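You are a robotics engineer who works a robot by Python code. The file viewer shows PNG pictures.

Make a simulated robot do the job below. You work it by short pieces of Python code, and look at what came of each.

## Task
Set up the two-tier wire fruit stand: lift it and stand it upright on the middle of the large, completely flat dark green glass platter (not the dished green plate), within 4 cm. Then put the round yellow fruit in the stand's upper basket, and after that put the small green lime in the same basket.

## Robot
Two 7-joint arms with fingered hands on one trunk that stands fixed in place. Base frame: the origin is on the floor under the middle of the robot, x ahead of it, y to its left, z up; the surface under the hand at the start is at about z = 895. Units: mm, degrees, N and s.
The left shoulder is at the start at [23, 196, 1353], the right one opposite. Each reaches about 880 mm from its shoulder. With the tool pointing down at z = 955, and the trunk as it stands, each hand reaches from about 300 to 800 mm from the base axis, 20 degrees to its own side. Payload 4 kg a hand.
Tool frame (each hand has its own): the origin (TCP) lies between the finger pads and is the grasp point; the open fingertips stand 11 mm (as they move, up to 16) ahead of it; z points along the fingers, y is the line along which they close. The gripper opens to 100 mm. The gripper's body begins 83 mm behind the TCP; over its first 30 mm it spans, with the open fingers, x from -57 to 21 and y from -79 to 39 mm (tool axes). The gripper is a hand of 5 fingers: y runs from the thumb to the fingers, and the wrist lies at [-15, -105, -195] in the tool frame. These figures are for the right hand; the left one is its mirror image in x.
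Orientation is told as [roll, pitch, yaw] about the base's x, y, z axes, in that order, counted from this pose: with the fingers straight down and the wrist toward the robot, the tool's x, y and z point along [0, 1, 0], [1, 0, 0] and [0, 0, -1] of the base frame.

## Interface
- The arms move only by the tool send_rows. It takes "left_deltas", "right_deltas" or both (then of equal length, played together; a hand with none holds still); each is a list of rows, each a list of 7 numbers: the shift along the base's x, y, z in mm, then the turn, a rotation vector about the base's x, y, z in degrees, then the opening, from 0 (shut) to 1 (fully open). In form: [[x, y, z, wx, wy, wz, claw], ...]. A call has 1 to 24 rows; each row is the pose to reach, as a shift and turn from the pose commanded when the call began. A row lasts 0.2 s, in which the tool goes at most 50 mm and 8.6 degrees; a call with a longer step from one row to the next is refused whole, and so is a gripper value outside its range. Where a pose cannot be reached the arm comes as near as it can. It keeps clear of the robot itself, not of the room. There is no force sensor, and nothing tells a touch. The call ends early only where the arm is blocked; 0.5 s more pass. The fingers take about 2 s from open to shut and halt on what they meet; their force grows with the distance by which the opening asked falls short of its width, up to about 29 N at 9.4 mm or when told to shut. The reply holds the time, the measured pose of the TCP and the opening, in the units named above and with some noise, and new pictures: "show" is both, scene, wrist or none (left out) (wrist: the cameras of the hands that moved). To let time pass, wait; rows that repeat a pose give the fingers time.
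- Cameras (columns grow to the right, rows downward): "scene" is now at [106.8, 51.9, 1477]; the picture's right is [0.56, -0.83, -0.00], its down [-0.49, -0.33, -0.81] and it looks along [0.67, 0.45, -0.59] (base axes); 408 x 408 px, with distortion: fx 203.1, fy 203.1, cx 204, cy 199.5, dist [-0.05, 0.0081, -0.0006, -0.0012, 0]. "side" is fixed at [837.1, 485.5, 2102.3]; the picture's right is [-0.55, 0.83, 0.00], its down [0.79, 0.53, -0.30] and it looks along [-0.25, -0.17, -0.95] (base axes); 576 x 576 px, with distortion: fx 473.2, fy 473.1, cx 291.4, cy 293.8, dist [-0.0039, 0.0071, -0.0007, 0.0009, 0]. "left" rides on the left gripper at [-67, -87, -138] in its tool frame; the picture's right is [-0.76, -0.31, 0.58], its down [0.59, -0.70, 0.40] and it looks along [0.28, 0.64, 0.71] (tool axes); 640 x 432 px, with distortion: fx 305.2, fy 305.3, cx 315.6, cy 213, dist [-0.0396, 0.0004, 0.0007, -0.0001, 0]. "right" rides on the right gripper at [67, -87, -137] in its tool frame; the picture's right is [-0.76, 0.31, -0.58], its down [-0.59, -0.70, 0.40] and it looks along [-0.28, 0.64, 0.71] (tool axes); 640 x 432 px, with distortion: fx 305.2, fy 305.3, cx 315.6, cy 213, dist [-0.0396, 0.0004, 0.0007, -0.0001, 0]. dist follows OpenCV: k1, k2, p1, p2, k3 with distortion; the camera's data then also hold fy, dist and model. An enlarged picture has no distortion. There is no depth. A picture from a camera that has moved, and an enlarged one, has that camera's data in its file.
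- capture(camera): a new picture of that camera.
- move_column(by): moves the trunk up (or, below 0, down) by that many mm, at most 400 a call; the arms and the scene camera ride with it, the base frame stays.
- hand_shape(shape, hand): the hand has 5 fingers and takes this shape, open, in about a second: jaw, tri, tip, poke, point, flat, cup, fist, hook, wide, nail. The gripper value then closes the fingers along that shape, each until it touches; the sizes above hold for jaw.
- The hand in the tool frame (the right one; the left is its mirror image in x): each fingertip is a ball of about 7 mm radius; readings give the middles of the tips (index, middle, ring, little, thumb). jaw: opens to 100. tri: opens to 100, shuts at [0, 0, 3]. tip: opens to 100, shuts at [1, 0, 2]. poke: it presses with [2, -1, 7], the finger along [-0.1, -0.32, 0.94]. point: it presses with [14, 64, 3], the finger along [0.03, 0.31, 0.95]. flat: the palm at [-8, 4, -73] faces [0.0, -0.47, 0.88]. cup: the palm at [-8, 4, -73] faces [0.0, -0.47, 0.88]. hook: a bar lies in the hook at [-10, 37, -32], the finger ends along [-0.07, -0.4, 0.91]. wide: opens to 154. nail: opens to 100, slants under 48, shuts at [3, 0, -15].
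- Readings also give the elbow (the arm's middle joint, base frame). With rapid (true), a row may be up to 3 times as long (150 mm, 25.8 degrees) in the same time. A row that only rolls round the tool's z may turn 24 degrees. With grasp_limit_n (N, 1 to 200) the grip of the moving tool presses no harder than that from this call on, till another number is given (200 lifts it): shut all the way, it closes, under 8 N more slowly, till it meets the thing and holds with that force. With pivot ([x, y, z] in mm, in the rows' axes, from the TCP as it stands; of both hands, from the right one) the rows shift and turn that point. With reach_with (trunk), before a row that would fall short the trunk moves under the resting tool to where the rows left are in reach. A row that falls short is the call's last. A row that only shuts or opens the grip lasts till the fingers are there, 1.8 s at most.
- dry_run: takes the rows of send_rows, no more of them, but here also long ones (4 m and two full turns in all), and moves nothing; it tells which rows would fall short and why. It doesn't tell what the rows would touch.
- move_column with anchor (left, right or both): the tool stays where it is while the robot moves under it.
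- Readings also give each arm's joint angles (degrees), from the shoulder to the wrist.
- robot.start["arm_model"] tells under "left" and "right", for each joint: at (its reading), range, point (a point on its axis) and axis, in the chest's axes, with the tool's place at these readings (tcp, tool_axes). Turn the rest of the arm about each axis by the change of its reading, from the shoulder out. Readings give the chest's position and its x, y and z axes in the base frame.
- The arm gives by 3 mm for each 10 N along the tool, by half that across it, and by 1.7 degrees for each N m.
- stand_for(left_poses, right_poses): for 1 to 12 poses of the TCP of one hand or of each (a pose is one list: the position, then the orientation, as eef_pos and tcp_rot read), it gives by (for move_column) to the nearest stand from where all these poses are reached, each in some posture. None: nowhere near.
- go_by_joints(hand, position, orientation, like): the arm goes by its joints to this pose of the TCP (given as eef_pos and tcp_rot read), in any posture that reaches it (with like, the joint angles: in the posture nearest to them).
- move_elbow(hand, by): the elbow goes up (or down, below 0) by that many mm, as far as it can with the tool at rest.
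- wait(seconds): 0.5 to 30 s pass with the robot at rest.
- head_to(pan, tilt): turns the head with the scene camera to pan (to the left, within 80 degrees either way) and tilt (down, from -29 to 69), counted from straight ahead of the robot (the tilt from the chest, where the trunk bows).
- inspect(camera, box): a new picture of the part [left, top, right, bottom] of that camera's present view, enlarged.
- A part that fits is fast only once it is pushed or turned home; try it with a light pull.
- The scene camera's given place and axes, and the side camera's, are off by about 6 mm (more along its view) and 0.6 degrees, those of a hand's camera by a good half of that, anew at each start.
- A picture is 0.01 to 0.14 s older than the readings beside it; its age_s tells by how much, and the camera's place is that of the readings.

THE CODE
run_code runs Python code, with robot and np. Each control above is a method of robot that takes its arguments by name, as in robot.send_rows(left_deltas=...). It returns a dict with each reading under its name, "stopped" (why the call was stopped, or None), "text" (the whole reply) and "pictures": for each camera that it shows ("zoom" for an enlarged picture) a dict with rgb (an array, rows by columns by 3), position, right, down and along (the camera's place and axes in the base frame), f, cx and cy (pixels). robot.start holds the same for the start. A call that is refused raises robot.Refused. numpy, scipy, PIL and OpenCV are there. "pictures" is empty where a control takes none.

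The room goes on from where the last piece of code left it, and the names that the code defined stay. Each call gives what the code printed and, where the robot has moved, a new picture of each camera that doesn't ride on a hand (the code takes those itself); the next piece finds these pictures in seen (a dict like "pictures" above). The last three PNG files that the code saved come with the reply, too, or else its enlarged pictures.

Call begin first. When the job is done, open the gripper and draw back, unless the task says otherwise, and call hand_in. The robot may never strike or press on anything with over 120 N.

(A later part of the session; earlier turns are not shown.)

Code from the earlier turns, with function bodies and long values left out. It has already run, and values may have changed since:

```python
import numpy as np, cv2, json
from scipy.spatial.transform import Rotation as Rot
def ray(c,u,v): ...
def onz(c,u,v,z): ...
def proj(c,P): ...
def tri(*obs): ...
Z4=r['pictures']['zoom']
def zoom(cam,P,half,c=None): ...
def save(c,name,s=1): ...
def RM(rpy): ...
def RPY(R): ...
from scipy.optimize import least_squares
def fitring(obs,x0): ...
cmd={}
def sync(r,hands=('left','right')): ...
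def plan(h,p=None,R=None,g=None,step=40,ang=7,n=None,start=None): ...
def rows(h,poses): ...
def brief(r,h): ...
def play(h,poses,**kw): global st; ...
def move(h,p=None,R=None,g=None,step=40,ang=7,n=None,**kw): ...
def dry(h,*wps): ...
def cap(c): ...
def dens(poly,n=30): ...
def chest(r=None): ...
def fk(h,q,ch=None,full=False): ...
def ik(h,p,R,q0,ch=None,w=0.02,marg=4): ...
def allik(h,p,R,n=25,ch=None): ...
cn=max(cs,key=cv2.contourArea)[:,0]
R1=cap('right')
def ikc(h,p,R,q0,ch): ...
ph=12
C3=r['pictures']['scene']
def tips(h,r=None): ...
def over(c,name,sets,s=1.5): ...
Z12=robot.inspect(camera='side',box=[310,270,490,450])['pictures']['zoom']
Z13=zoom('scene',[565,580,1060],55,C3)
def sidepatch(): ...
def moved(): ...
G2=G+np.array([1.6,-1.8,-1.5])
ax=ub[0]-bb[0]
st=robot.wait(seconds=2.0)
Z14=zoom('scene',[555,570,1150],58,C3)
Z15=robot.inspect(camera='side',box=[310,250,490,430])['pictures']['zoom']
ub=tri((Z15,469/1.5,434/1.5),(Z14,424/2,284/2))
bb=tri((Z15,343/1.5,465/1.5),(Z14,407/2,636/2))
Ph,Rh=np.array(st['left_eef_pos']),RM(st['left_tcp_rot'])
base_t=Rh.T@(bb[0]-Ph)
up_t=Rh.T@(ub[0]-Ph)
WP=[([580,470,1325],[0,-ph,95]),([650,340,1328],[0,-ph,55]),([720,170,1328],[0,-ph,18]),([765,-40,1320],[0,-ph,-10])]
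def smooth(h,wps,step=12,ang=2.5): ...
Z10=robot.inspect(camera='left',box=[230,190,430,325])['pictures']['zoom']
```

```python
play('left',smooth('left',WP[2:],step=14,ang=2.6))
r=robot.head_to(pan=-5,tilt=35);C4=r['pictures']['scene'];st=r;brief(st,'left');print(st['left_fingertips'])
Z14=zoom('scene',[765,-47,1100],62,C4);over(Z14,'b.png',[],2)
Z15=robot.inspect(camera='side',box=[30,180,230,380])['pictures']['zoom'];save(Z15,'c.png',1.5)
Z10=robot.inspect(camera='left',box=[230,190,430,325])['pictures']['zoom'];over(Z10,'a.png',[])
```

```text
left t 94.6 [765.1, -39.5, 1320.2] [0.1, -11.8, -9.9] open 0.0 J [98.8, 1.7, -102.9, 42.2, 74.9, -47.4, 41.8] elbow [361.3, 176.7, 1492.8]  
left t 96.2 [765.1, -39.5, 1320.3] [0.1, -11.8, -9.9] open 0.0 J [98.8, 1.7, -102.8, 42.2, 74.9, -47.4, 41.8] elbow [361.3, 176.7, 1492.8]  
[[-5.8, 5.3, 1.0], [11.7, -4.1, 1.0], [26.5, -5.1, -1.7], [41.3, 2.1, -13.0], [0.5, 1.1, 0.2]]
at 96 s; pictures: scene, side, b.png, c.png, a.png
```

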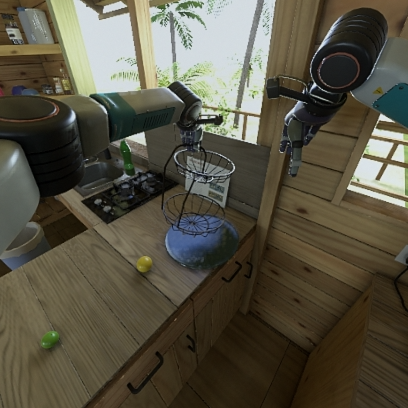

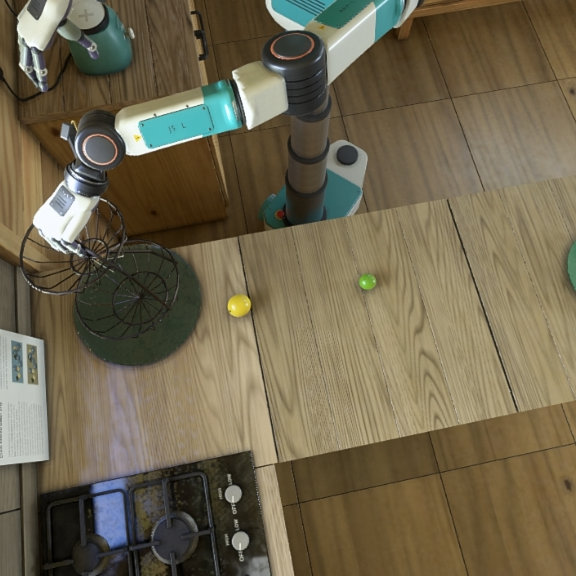

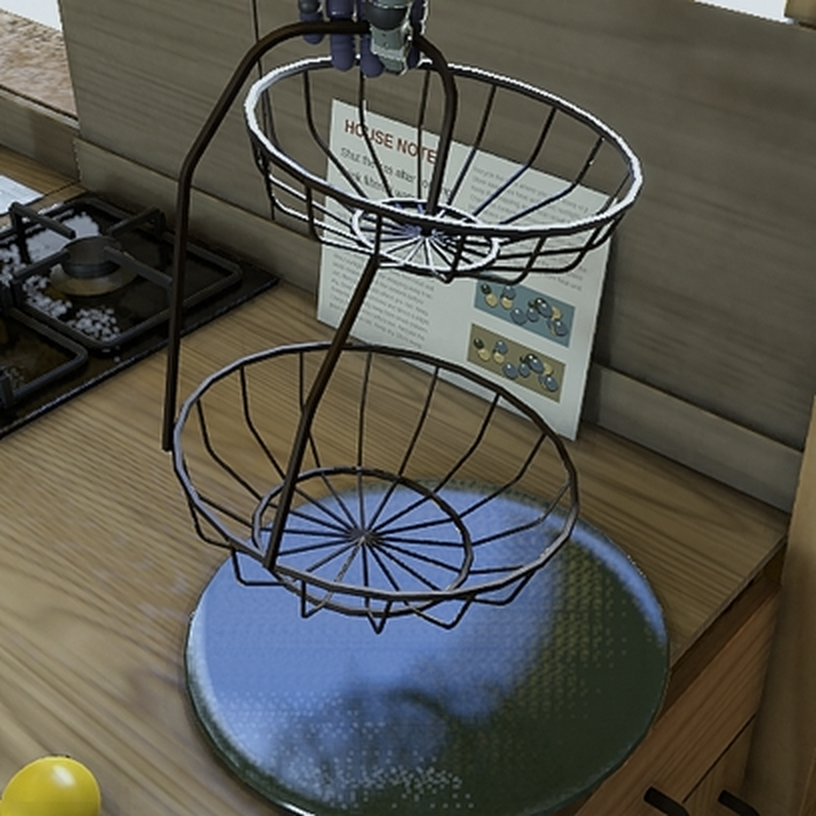

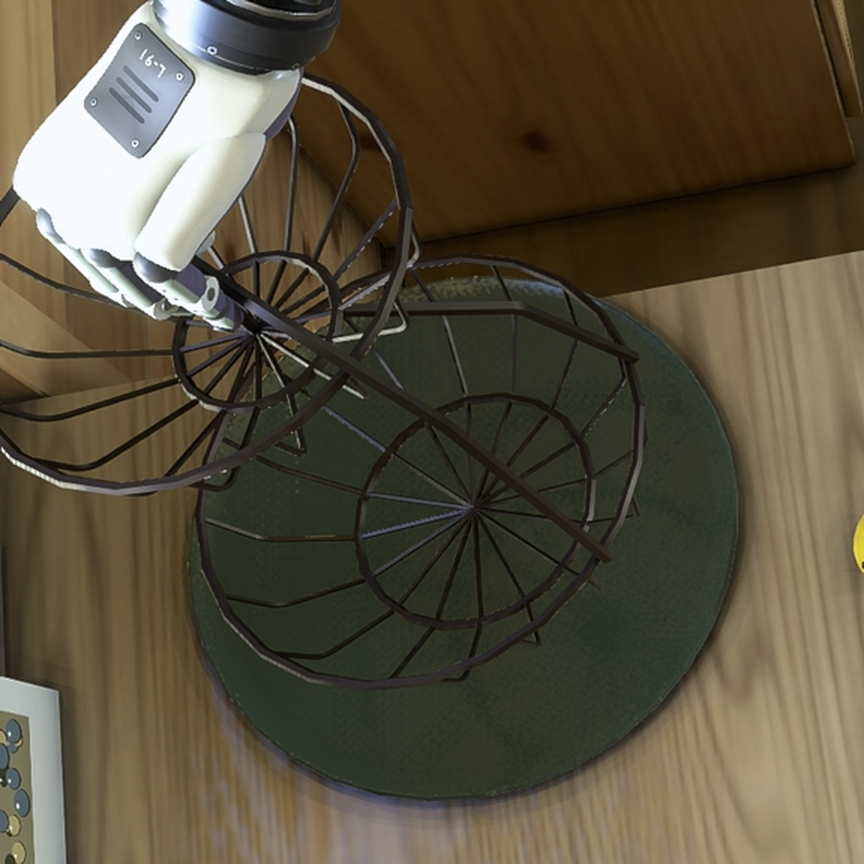

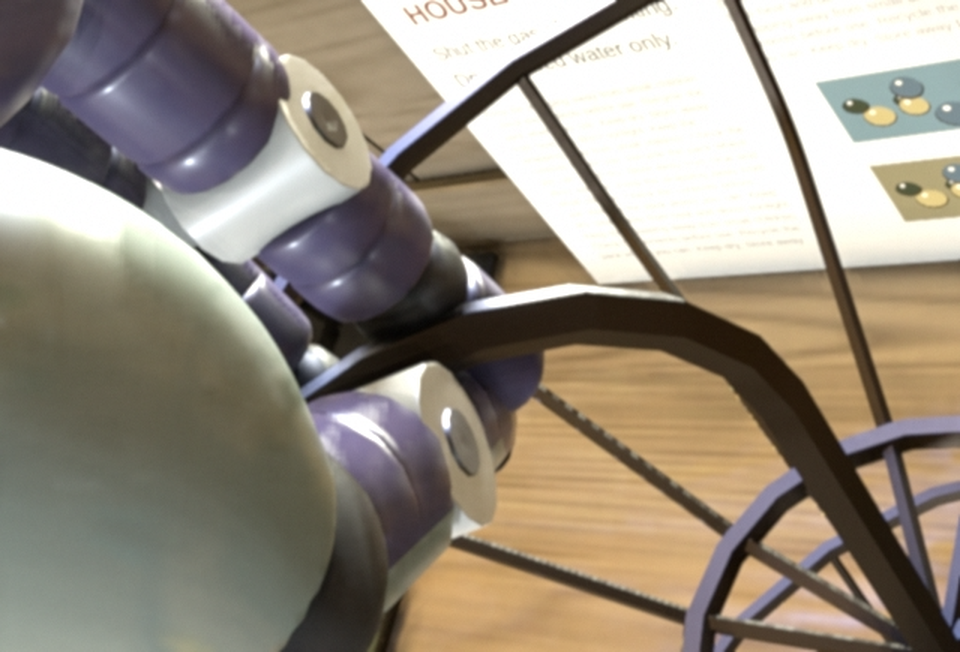

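```python
ub=tri((Z15,256/1.5,328/1.5),(Z14,427/2,234/2));bb=tri((Z15,472/1.5,511/1.5),(Z14,362/2,537/2));print(ub,bb)
ax=ub[0]-bb[0];ax/=np.linalg.norm(ax);print(ax,np.degrees(np.arccos(ax[2])))
print('platter',fitring([(Z4,cn[::40]),(Z14,np.array([(185,640),(400,480),(668,650),(560,512),(230,545),(215,740),(640,735),(290,805)])/2)],[765,-47,910,165]))
print('platter R1',fitring([(Z4,cn[::40]),(R1,np.array([(120,124),(317,270),(170,380),(10,165),(250,170),(50,350),(270,345)])/1.5)],[765,-47,910,165]))
print(tri((Z12,330/1.5,484/1.5),(Z13,415/2,609/2)))
```

```text
(array([ 763. ,  -55.2, 1219. ]), [2.5, 2.5]) (array([ 762.1,  -12.1, 1001. ]), [2.2, 2.2])
[ 0.00405001 -0.19395058  0.98100294] 11.185895419821952
platter (array([767.1, -50.1, 907.5, 165.4]), np.float64(7.4))
platter R1 (array([765.8, -54.4, 894.2, 167. ]), np.float64(7.9))
(array([568.4, 572.7, 900.6]), [0.1, 0.1])
at 96 s; pictures: none, as the robot has not moved
```

```python
dry('left',([766,-70,1300],[0,-ph,-12]),([766,-70,1240],[0,-ph,-12]),([768,-6,1226],[-11,-ph,-12]))
play('left',smooth('left',[([766,-69,1295],[0,-ph,-10]),([766,-69,1256],[0,-ph,-10])],step=7))
st=robot.wait(seconds=1);brief(st,'left')
def look2(tag=''):
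    global ZS,ZH,ZR
    ZH=zoom('scene',[765,-47,1060],62,C4);over(ZH,'b.png',[],2)
    ZS=robot.inspect(camera='side',box=[30,190,230,390])['pictures']['zoom'];save(ZS,'c.png',1.5)
look2()
ZR=cap('right');save(ZR,'a.png',1.5)
```

```text
every row is in reach
left fingertips at the last pose, as now bent (base frame): [[771.0, -13.0, 1227.0], [767.0, 5.0, 1222.0], [769.0, 21.0, 1222.0], [778.0, 37.0, 1231.0], [769.0, -5.0, 1226.0]]
left t 99.6 [766.2, -69.5, 1256.5] [0.1, -11.8, -9.9] open 0.0 J [89.4, -3.5, -95.6, 35.6, 63.1, -45.5, 42.7] elbow [366.3, 145.1, 1443.5]  
left t 100.6 [766.3, -69.2, 1256.8] [0.1, -11.8, -9.9] open 0.0 J [89.4, -3.4, -95.6, 35.6, 63.1, -45.5, 42.7] elbow [366.3, 145.1, 1443.5]
at 101 s; pictures: scene, side, b.png, c.png, a.png
```

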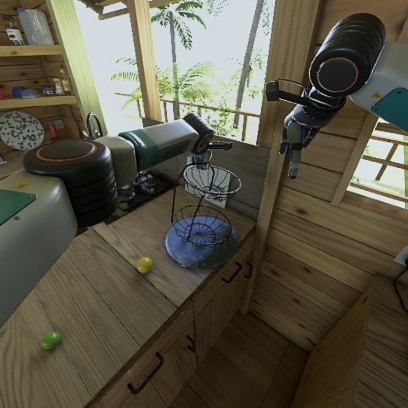

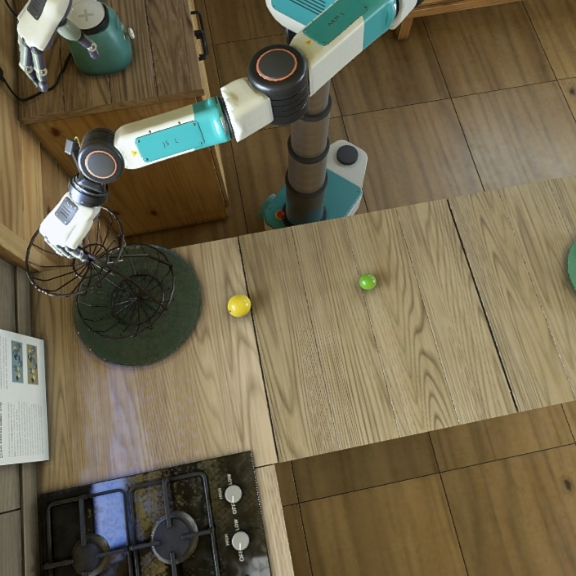

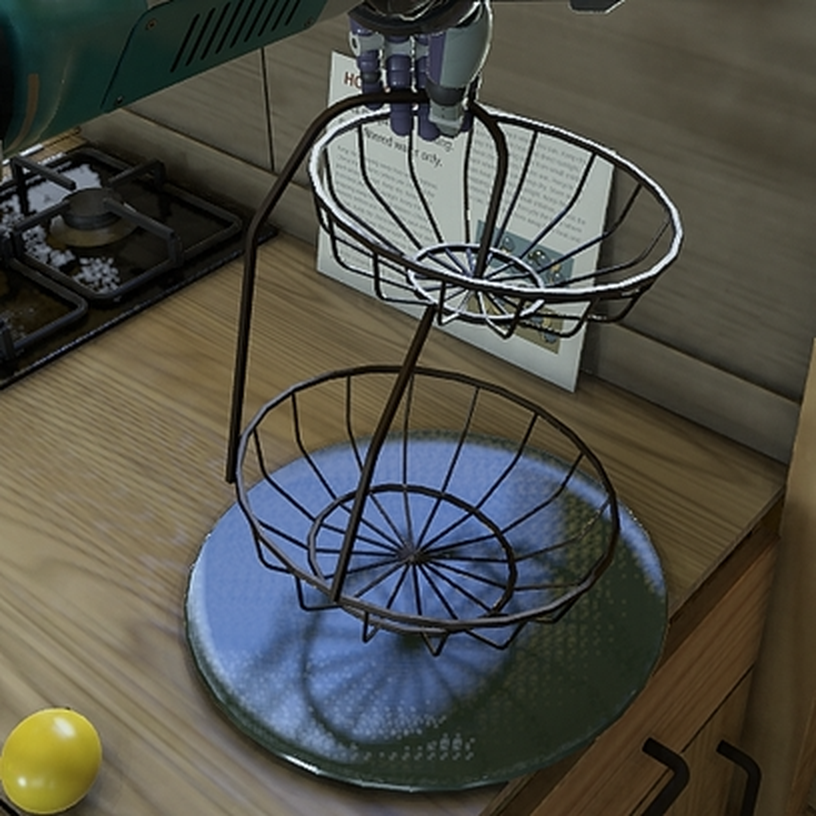

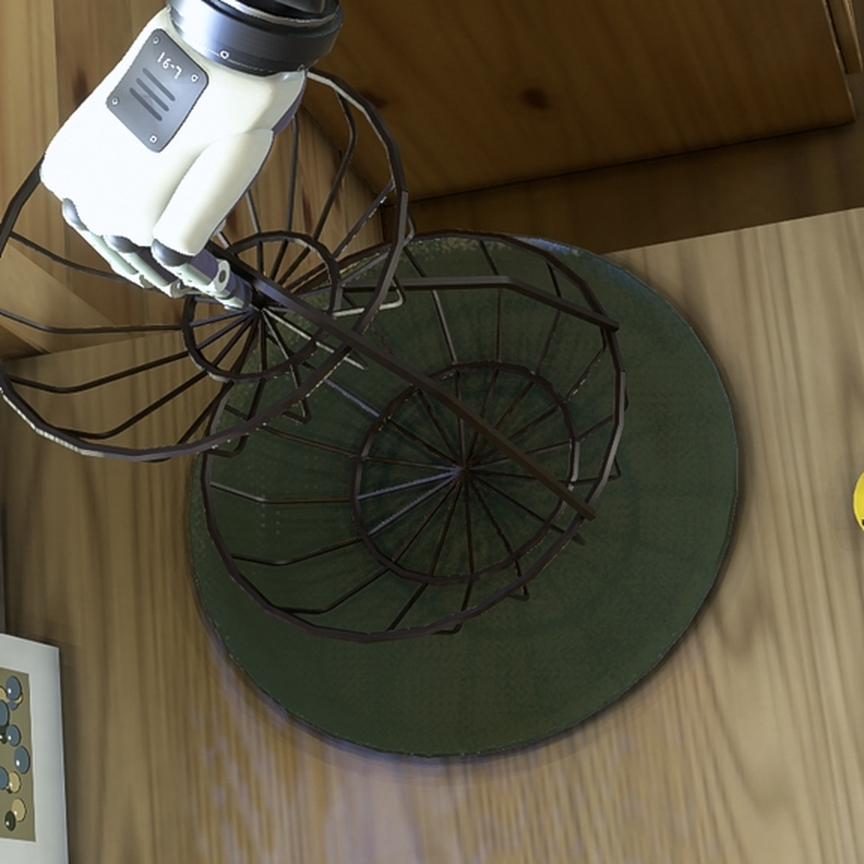

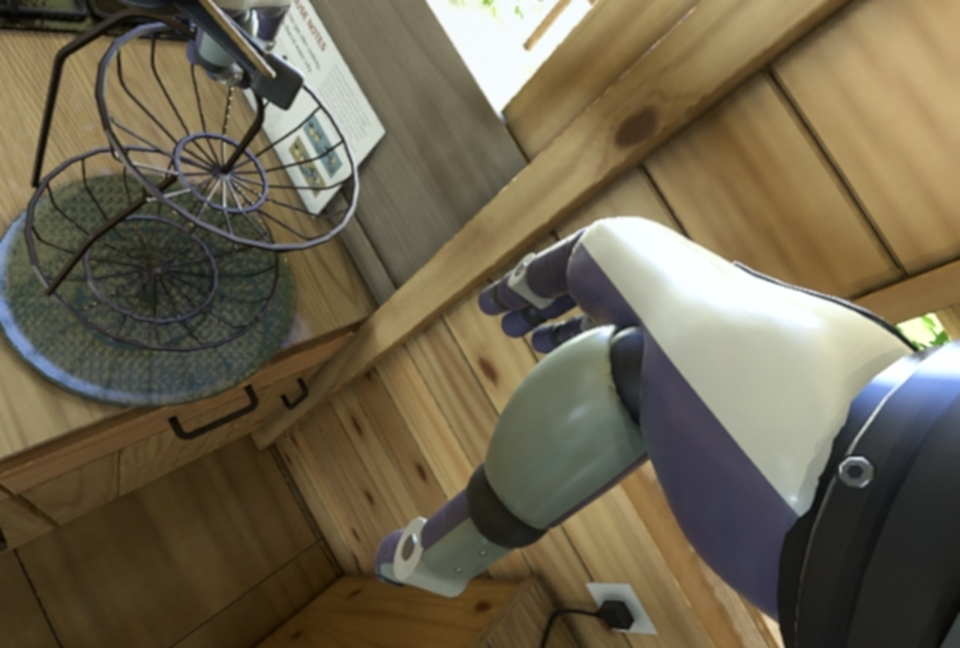

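```python
ub=tri((ZS,262/1.5,306/1.5),(ZH,476/2,281/2));bb=tri((ZS,464/1.5,471/1.5),(ZH,413/2,557/2));print(ub,bb)
ax=ub[0]-bb[0];ax/=np.linalg.norm(ax);print(ax,np.degrees(np.arccos(ax[2])))
print('mirror',[(z,(proj(ZH,[bb[0][0],bb[0][1],2*z-bb[0][2]])*2).round()) for z in (898,904,910)])
rv=np.cross(ax,[0,0,1]);ang=np.arcsin(np.linalg.norm(rv));rv/=np.linalg.norm(rv)
low=np.cross(rv,ax);low=low if low[2]<0 else -low
piv=bb[0]+69*low-3.5*ax;print('pivot',piv)
drop=piv[2]-905
p0,R0c,_=cmd['left'];p1=p0-[0,0,drop];pv=piv-[0,0,drop]
poses=plan('left',p1,step=3)
for s in np.linspace(0,1,15)[1:]:
    Q=Rot.from_rotvec(rv*ang*s).as_matrix();poses.append((pv+Q@(p1-pv)-[0,0,2*s],Q@R0c,0.0))
print(poses[-1][0],RPY(poses[-1][1]))
play('left',poses)
st=robot.wait(seconds=1);brief(st,'left');print(st['left_fingertips'])
look2();ZR=zoom('right',[765,-47,1000],110);save(ZR,'a.png',1.5)
```

```text
(array([ 764.6,  -84. , 1155.3]), [2.5, 2.5]) (array([761.9, -44.1, 937.1]), [2.6, 2.6])
[ 0.01217124 -0.17986383  0.98361622] 10.38578783125616
mirror [(898, array([[411., 638.]])), (904, array([[411., 627.]])), (910, array([[411., 615.]]))]
pivot [ 766.43959567 -111.18513606  921.21835681]
[ 761.9718828    -9.47337914 1224.70372334] [-10.40491865 -14.28706354  -7.62735537]
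left t 105.1 [762.1, -9.3, 1225.1] [-10.2, -14.1, -7.5] open 0.0 J [84.8, 12.4, -92.7, 52.6, 58.6, -37.8, 51.1] elbow [365.0, 240.7, 1418.9]  
left t 106.1 [762.2, -9.7, 1225.1] [-10.2, -14.1, -7.5] open 0.0 J [84.8, 12.4, -92.7, 52.6, 58.6, -37.8, 51.1] elbow [365.0, 240.7, 1418.9]  
[[-6.0, 3.8, 1.2], [10.7, -4.9, 0.2], [26.2, -3.6, -2.2], [41.7, 5.8, -11.7], [1.4, 4.2, -1.0]]
at 106 s; pictures: scene, side, b.png, c.png, a.png
```

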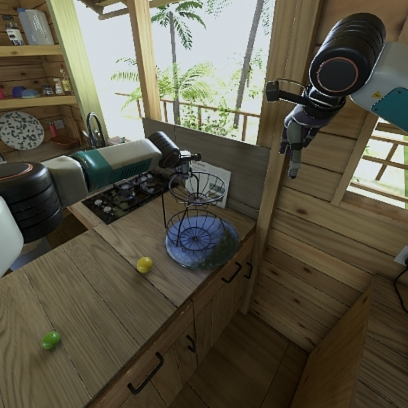

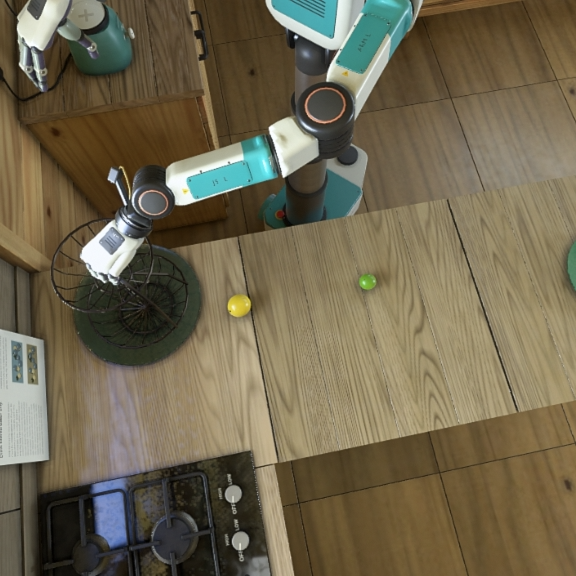

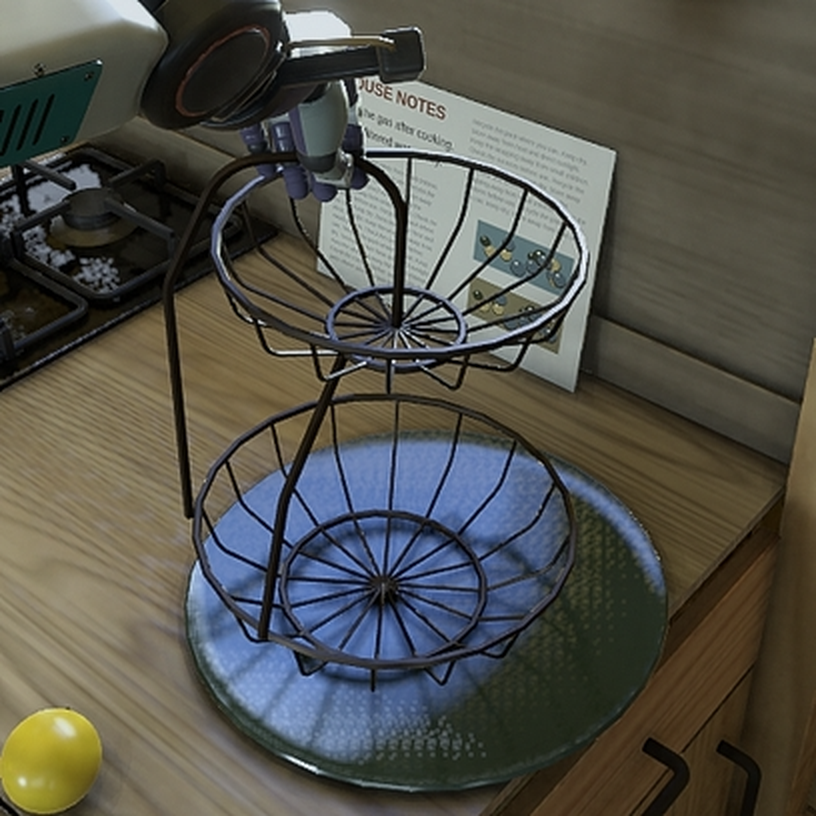

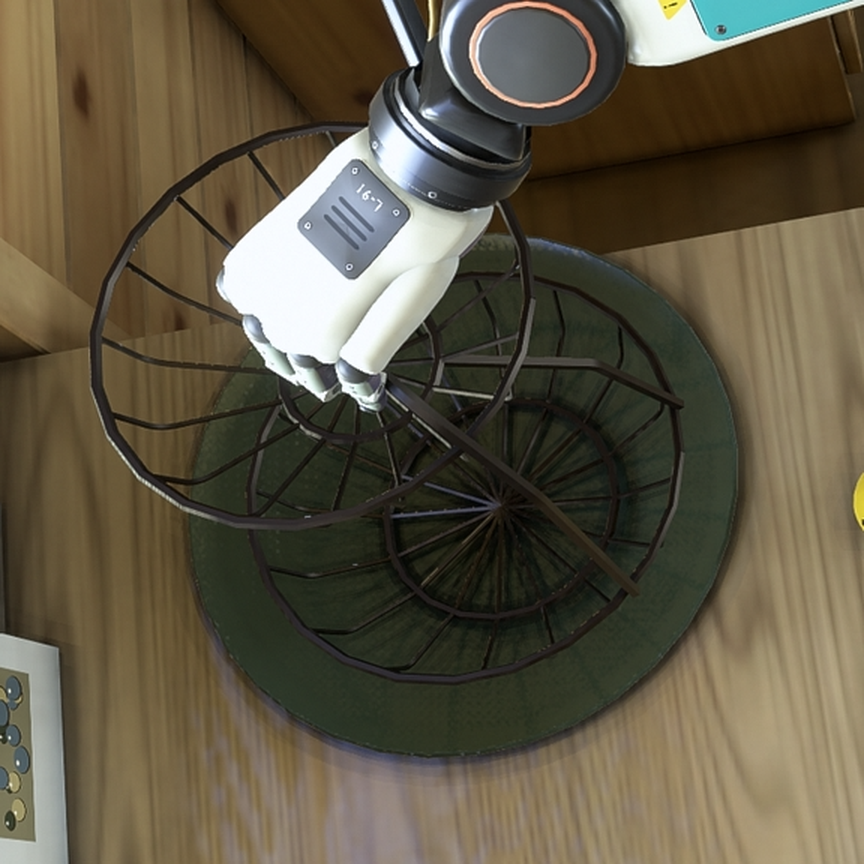

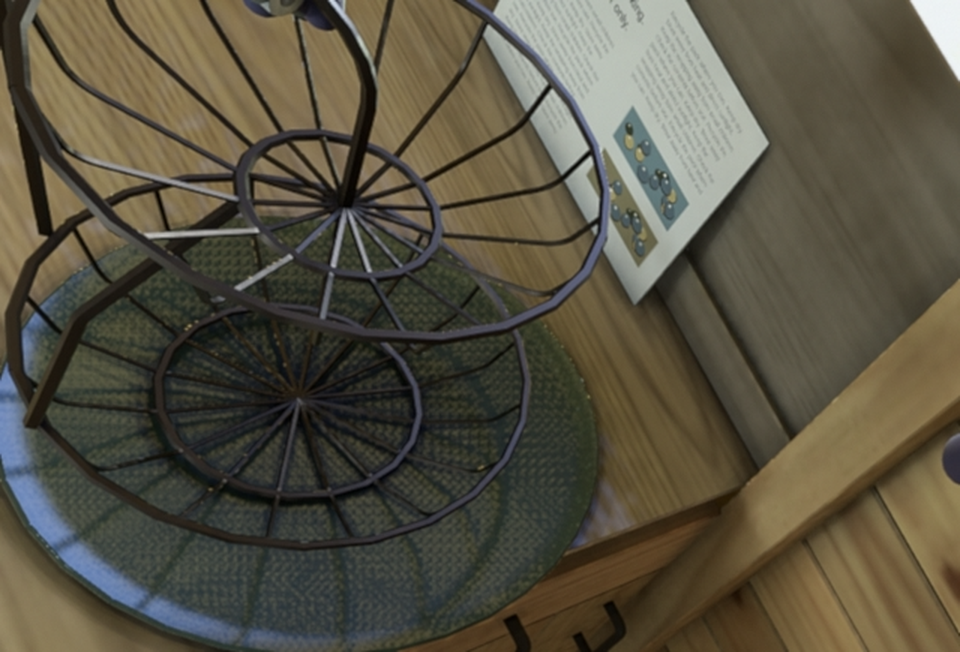

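```python
bb=tri((ZS,500/1.5,506/1.5),(ZH,384/2,586/2));print(bb)
print('3view',tri((ZS,500/1.5,506/1.5),(ZH,384/2,586/2),(ZR,299/1.5,398/1.5)))
print('R+H',tri((ZH,384/2,586/2),(ZR,299/1.5,398/1.5)),tri((ZH,397/2,327/2),(ZR,346/1.5,206/1.5)))
def fitring3(obs,x0):
    def res(x):
        n=np.array([x[4],x[5],1.]);out=[]
        for c,pts in obs:
            for u,v in pts:
                p,d=ray(c,u,v);P=p+d*((x[:3]-p)@n)/(d@n);out.append(np.linalg.norm(P-x[:3])-x[3])
        return out
    s=least_squares(res,np.r_[x0,0,0]);return s.x.round(3),np.abs(s.fun).max().round(1)
print('upper rim',fitring3([(ZS,np.array([(96,370),(130,245),(225,158),(330,126),(532,315),(500,410),(400,490),(265,525),(145,478)])/1.5),(ZH,np.array([(215,250),(410,156),(583,255),(410,355),(280,325),(540,315),(530,185)])/2)],[765,-40,1185,105]))
print('lower rim',fitring3([(ZS,np.array([(251,510),(325,645),(430,679),(560,648),(678,440),(630,325),(650,560)])/1.5),(ZH,np.array([(198,525),(390,397),(573,540),(380,665),(250,625),(500,630),(500,430),(260,425)])/2)],[765,-40,970,125]))
```

```text
(array([765.2, -24.3, 908.1]), [2.1, 2.1])
3view (array([765.7, -25.8, 906.1]), [3.0, 2.1, 2.2])
R+H (array([764.7, -27.3, 909. ]), [1.4, 1.4]) (array([ 756.1,  -41. , 1130.7]), [2.8, 2.8])
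upper rim (array([ 7.592550e+02, -3.833700e+01,  1.188344e+03,  1.033750e+02,
       -1.900000e-02, -2.400000e-02]), np.float64(4.9))
lower rim (array([ 7.62533e+02, -2.51970e+01,  9.78296e+02,  1.24241e+02,
       -8.00000e-03, -3.70000e-02]), np.float64(6.1))
at 106 s; pictures: none, as the robot has not moved
```

```python
p=cmd['left'][0].copy()
move('left',p+[0,0,10],step=3)
play('left',smooth('left',[(p+[2,-27,10],cmd['left'][1])],step=4))
st=robot.wait(seconds=1)
move('left',p+[2,-27,0],step=2.5)
move('left',p+[5,-19,-5],step=2)
st=robot.wait(seconds=1);brief(st,'left');print(st['left_fingertips'])
look2();ZR=zoom('right',[765,-47,1000],110);save(ZR,'a.png',1.5)
```

```text
left t 107.4 [762.5, -8.6, 1235.3] [-10.1, -14.1, -7.5] open 0.0 J [85.5, 12.6, -92.2, 53.0, 59.1, -38.7, 50.6] elbow [360.0, 240.1, 1423.4]  
left t 109.7 [765.1, -35.9, 1234.1] [-10.2, -14.1, -7.5] open 0.0 J [85.2, 8.2, -91.6, 48.8, 58.7, -39.0, 50.5] elbow [363.2, 216.8, 1422.6]  
left t 112.0 [763.2, -36.2, 1225.5] [-10.2, -14.1, -7.5] open 0.0 J [84.4, 8.0, -91.6, 48.3, 58.1, -38.4, 50.7] elbow [363.6, 217.1, 1415.1]  
left t 113.5 [766.4, -28.1, 1219.8] [-10.2, -14.1, -7.5] open 0.0 J [83.7, 8.4, -91.3, 47.4, 58.6, -37.5, 49.3] elbow [365.4, 215.6, 1412.4]  
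left t 114.5 [766.2, -28.3, 1220.0] [-10.2, -14.1, -7.5] open 0.0 J [83.7, 8.4, -91.4, 47.5, 58.5, -37.5, 49.3] elbow [365.4, 215.6, 1412.4]  
[[-6.9, 2.8, 1.0], [11.0, -5.4, 0.6], [27.4, -2.7, 0.3], [42.2, 0.3, -13.3], [1.1, 5.7, -1.1]]
at 114 s; pictures: scene, side, b.png, c.png, a.png
```

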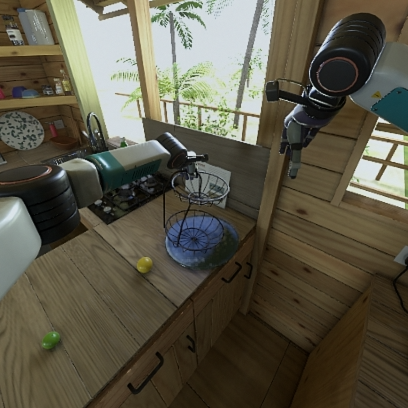

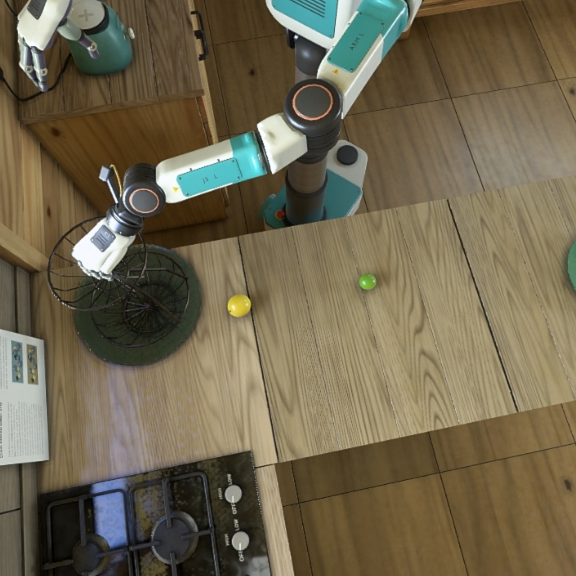

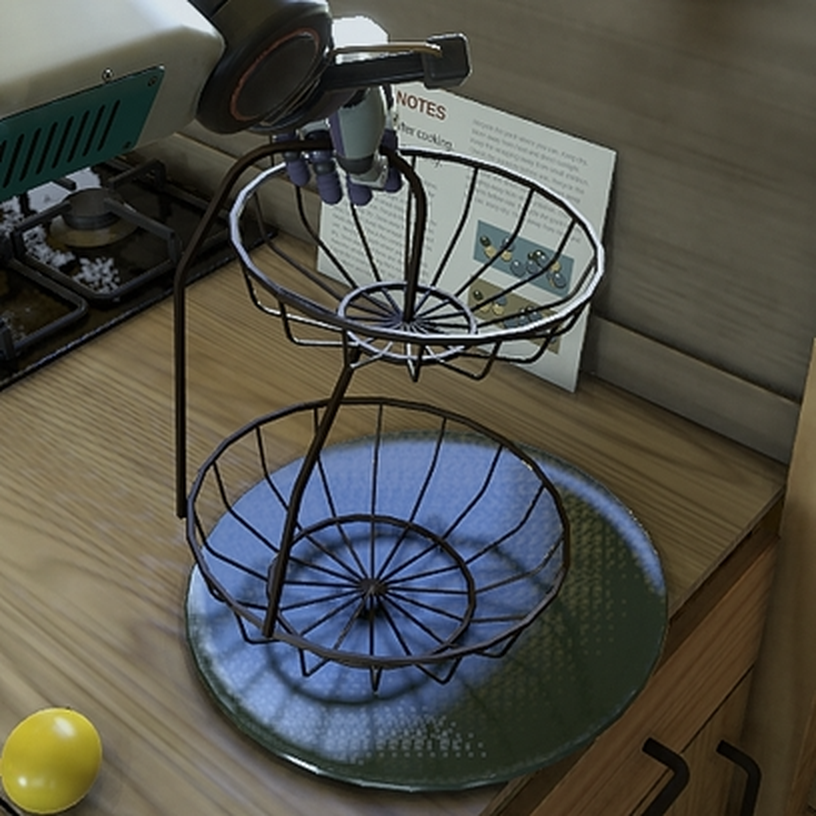

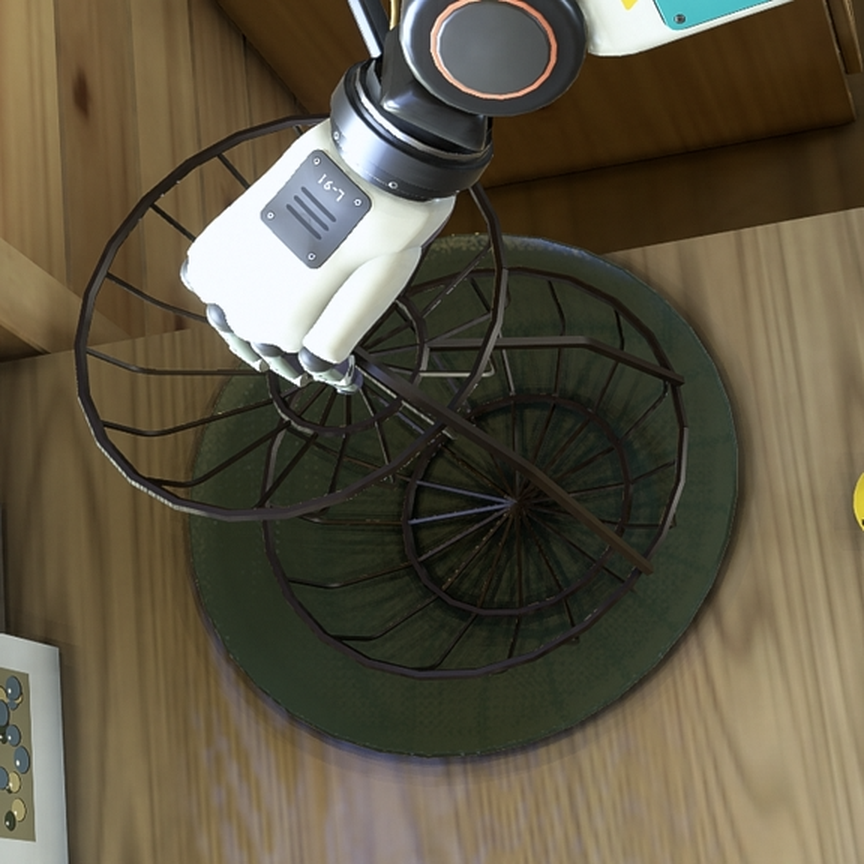

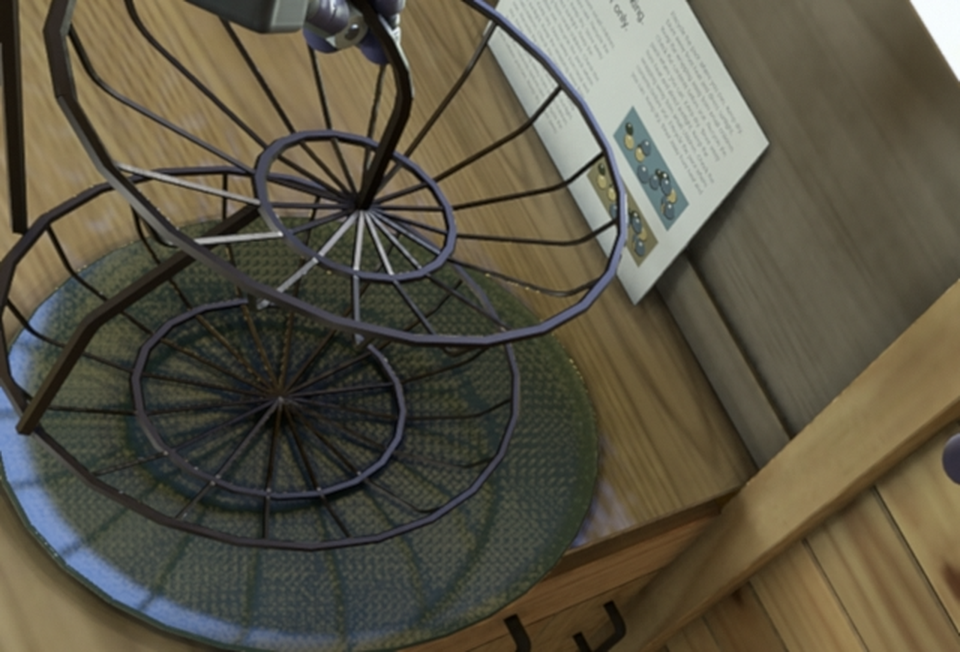

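```python
bb=tri((ZS,514/1.5,504/1.5),(ZH,373/2,588/2));print(bb)
b2=tri((ZH,373/2,588/2),(ZR,281/1.5,399/1.5));u2=tri((ZH,408/2,322/2),(ZR,363/1.5,208/1.5));print(b2,u2)
ax=u2[0]-b2[0];ax/=np.linalg.norm(ax);print(ax,np.degrees(np.arccos(ax[2])))
print('mirror',[(z,(proj(ZH,[bb[0][0],bb[0][1],2*z-bb[0][2]])*2).round()) for z in (895,898,904,910)])
Zb=zoom('scene',[765,-30,910],34,C4);save(Zb,'a.png',2.4)
Z10=robot.inspect(camera='left',box=[230,190,430,325])['pictures']['zoom'];over(Z10,'b.png',[])
```

```text
(array([759.8, -16.3, 912.4]), [2.3, 2.3])
(array([755.7, -20.1, 916.6]), [2.1, 2.1]) (array([ 757.3,  -47.5, 1133.3]), [2.8, 2.8])
[ 0.00732496 -0.12543993  0.99207418] 7.218502689497515
mirror [(895, array([[372., 625.]])), (898, array([[371., 619.]])), (904, array([[371., 607.]])), (910, array([[370., 595.]]))]
at 114 s; pictures: a.png, b.png
```

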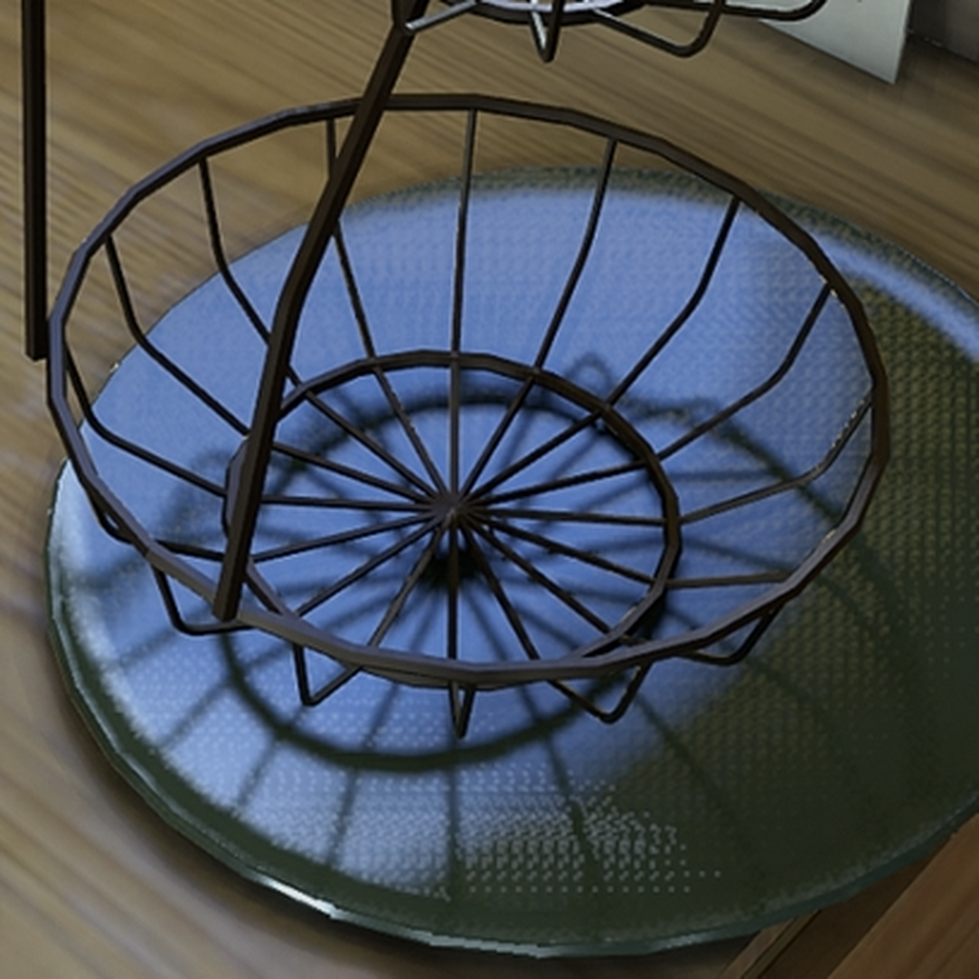

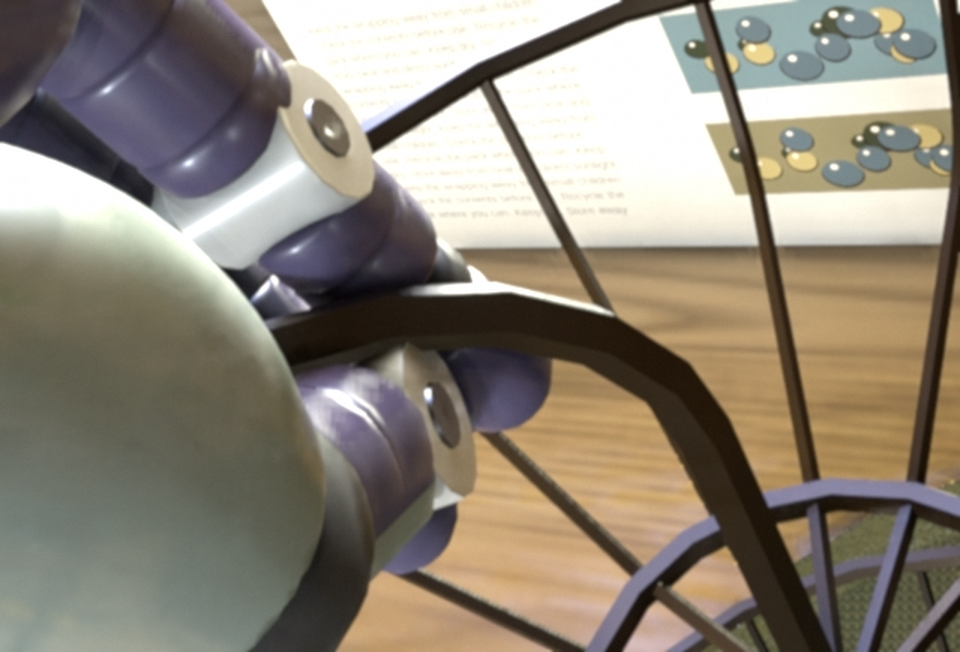

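```python
move('left',[767,-30,1250],step=3)
play('left',smooth('left',[([768,-68,1250],cmd['left'][1])],step=4))
st=robot.wait(seconds=2);brief(st,'left');print(st['left_fingertips'])
Zb=zoom('scene',[765,-47,910],34,C4);save(Zb,'a.png',2)
ZH=zoom('scene',[765,-47,1060],62,C4);over(ZH,'b.png',[],2)
ZS=robot.inspect(camera='side',box=[30,190,230,390])['pictures']['zoom'];save(ZS,'c.png',1.5)
```

```text
left t 117.1 [767.4, -29.7, 1249.3] [-10.2, -14.1, -7.5] open 0.0 J [87.8, 8.8, -93.5, 48.9, 62.6, -39.2, 49.3] elbow [362.1, 217.3, 1432.5]  
left t 120.1 [768.2, -66.9, 1249.9] [-10.1, -14.1, -7.5] open 0.0 J [87.3, 2.4, -92.5, 42.1, 62.4, -39.6, 48.5] elbow [363.6, 181.4, 1428.6]  
left t 122.1 [768.1, -67.1, 1249.9] [-10.2, -14.1, -7.5] open 0.0 J [87.3, 2.4, -92.5, 42.2, 62.3, -39.6, 48.5] elbow [363.6, 181.4, 1428.6]  
[[-5.8, 1.3, -0.6], [10.8, -4.9, 1.0], [27.4, -0.6, -2.2], [42.0, 0.7, -13.0], [1.0, 8.8, -1.9]]
at 122 s; pictures: scene, side, a.png, b.png, c.png
```

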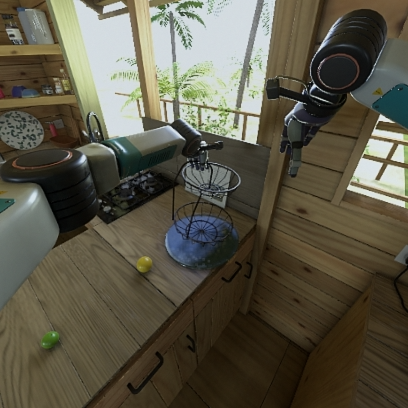

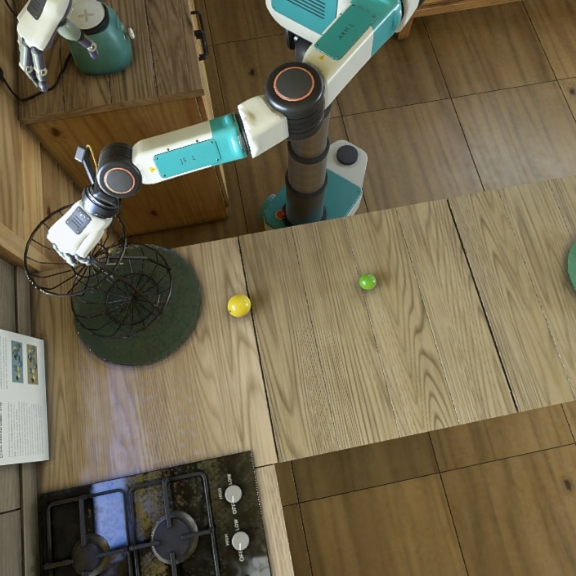

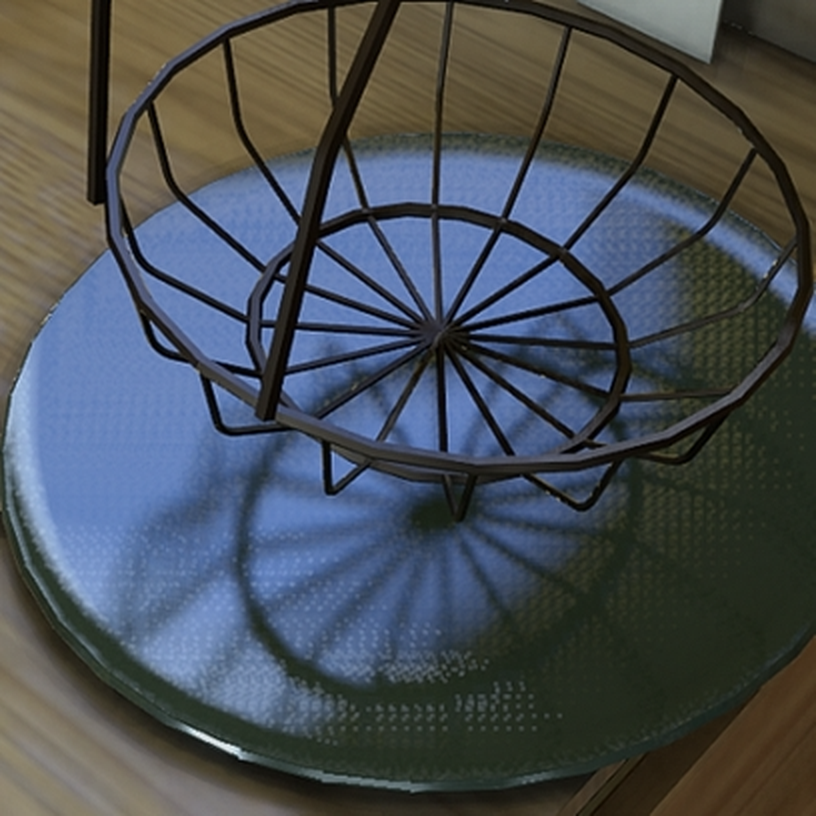

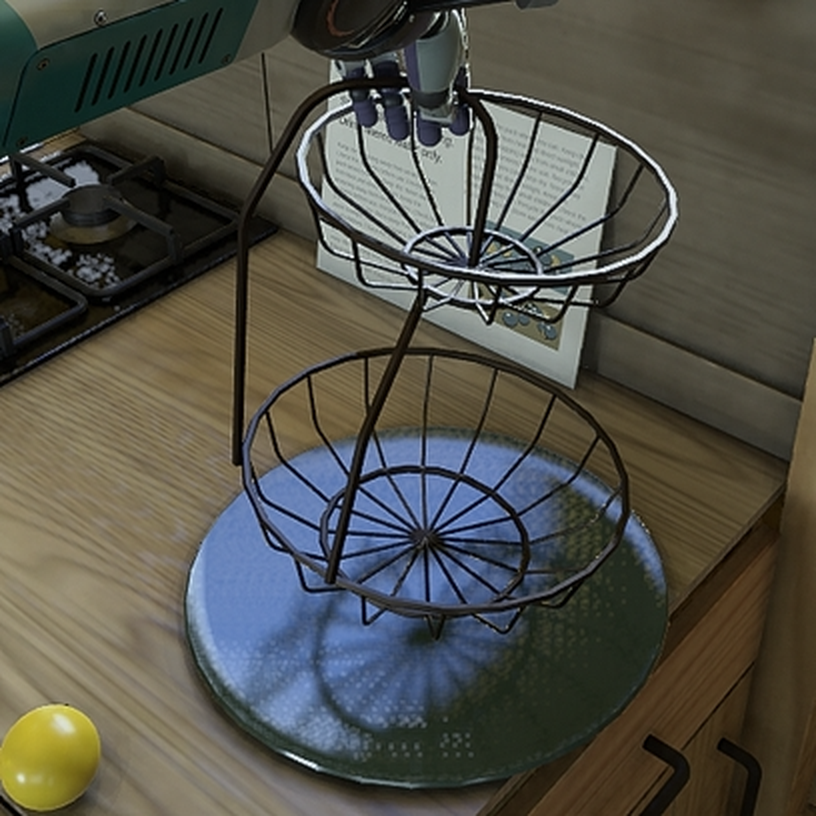

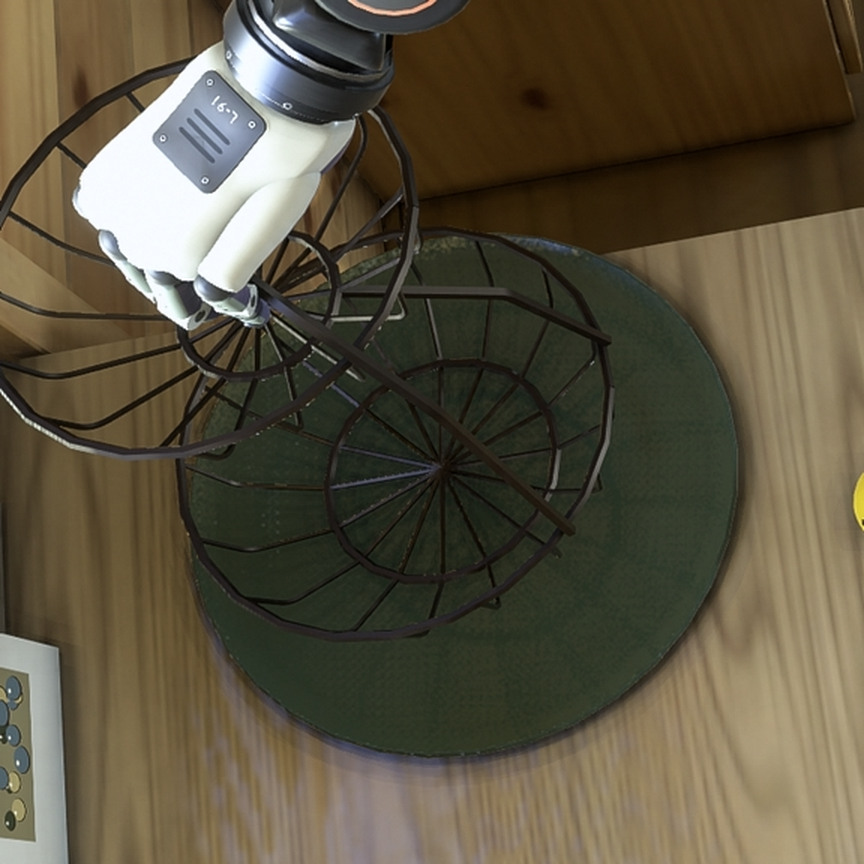

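```python
bb=tri((ZS,443/1.5,468/1.5),(ZH,425/2,538/2));print(bb)
ub=tri((ZS,258/1.5,307/1.5),(ZH,472/2,265/2));print(ub)
ax=ub[0]-bb[0];ax/=np.linalg.norm(ax);print(ax,np.degrees(np.arccos(ax[2])))
print('mirror',[(z,(proj(Zb,[bb[0][0],bb[0][1],2*z-bb[0][2]])*2).round()) for z in (898,902,906)])
rv=np.cross(ax,[0,0,1]);ang=np.arcsin(np.linalg.norm(rv));rv/=np.linalg.norm(rv)
low=np.cross(rv,ax);low=low if low[2]<0 else -low
piv=bb[0]+69*low-3.5*ax;print('pivot',piv)
drop=piv[2]-900
p0,R0c,_=cmd['left'];p1=p0-[0,0,drop];pv=piv-[0,0,drop];print(p1)
move('left',p1,step=3)
st=robot.wait(seconds=0.5)
Zb=zoom('scene',[765,-47,910],34,C4);save(Zb,'a.png',2)
poses=[]
for s in np.linspace(0,1,13)[1:]:
    Q=Rot.from_rotvec(rv*ang*s).as_matrix();poses.append((pv+Q@(p1-pv)-[0,0,1*s],R0c,0.0))
print(poses[-1][0],RPY(poses[-1][1]))
play('left',poses)
st=robot.wait(seconds=1);brief(st,'left');print(st['left_fingertips'])
look2()
```

```text
(array([767.9, -52.6, 944.6]), [2.9, 2.9])
(array([ 766.6,  -81.6, 1161.7]), [2.6, 2.6])
[-0.0059352  -0.13240063  0.99117851] 7.6160236715146095
mirror [(898, array([[435., 513.]])), (902, array([[434., 499.]])), (906, array([[434., 485.]]))]
pivot [ 764.85803129 -120.45930204  931.9860572 ]
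[ 768.         -68.        1218.0139428]
left t 124.8 [769.2, -66.9, 1218.1] [-10.2, -14.1, -7.5] open 0.0 J [84.3, 1.5, -92.7, 40.3, 60.3, -37.0, 49.0] elbow [366.1, 175.7, 1412.6]  
[ 769.86671777  -26.35783435 1207.24429434] [-10.40491865 -14.28706354  -7.62735537]
left t 128.2 [769.5, -26.2, 1209.0] [-10.2, -14.1, -7.6] open 0.0 J [83.2, 7.8, -92.0, 45.7, 59.4, -36.1, 48.3] elbow [360.2, 212.1, 1404.2]  
left t 129.2 [769.5, -26.2, 1208.9] [-10.1, -14.1, -7.5] open 0.0 J [83.2, 7.8, -92.0, 45.6, 59.4, -36.2, 48.3] elbow [364.3, 212.1, 1405.7]  
[[-5.8, 1.3, -0.6], [10.8, -4.9, 1.0], [27.4, -0.6, -2.2], [43.0, 0.0, -13.1], [1.0, 8.8, -1.9]]
at 129 s; pictures: scene, side, a.png, b.png, c.png
```

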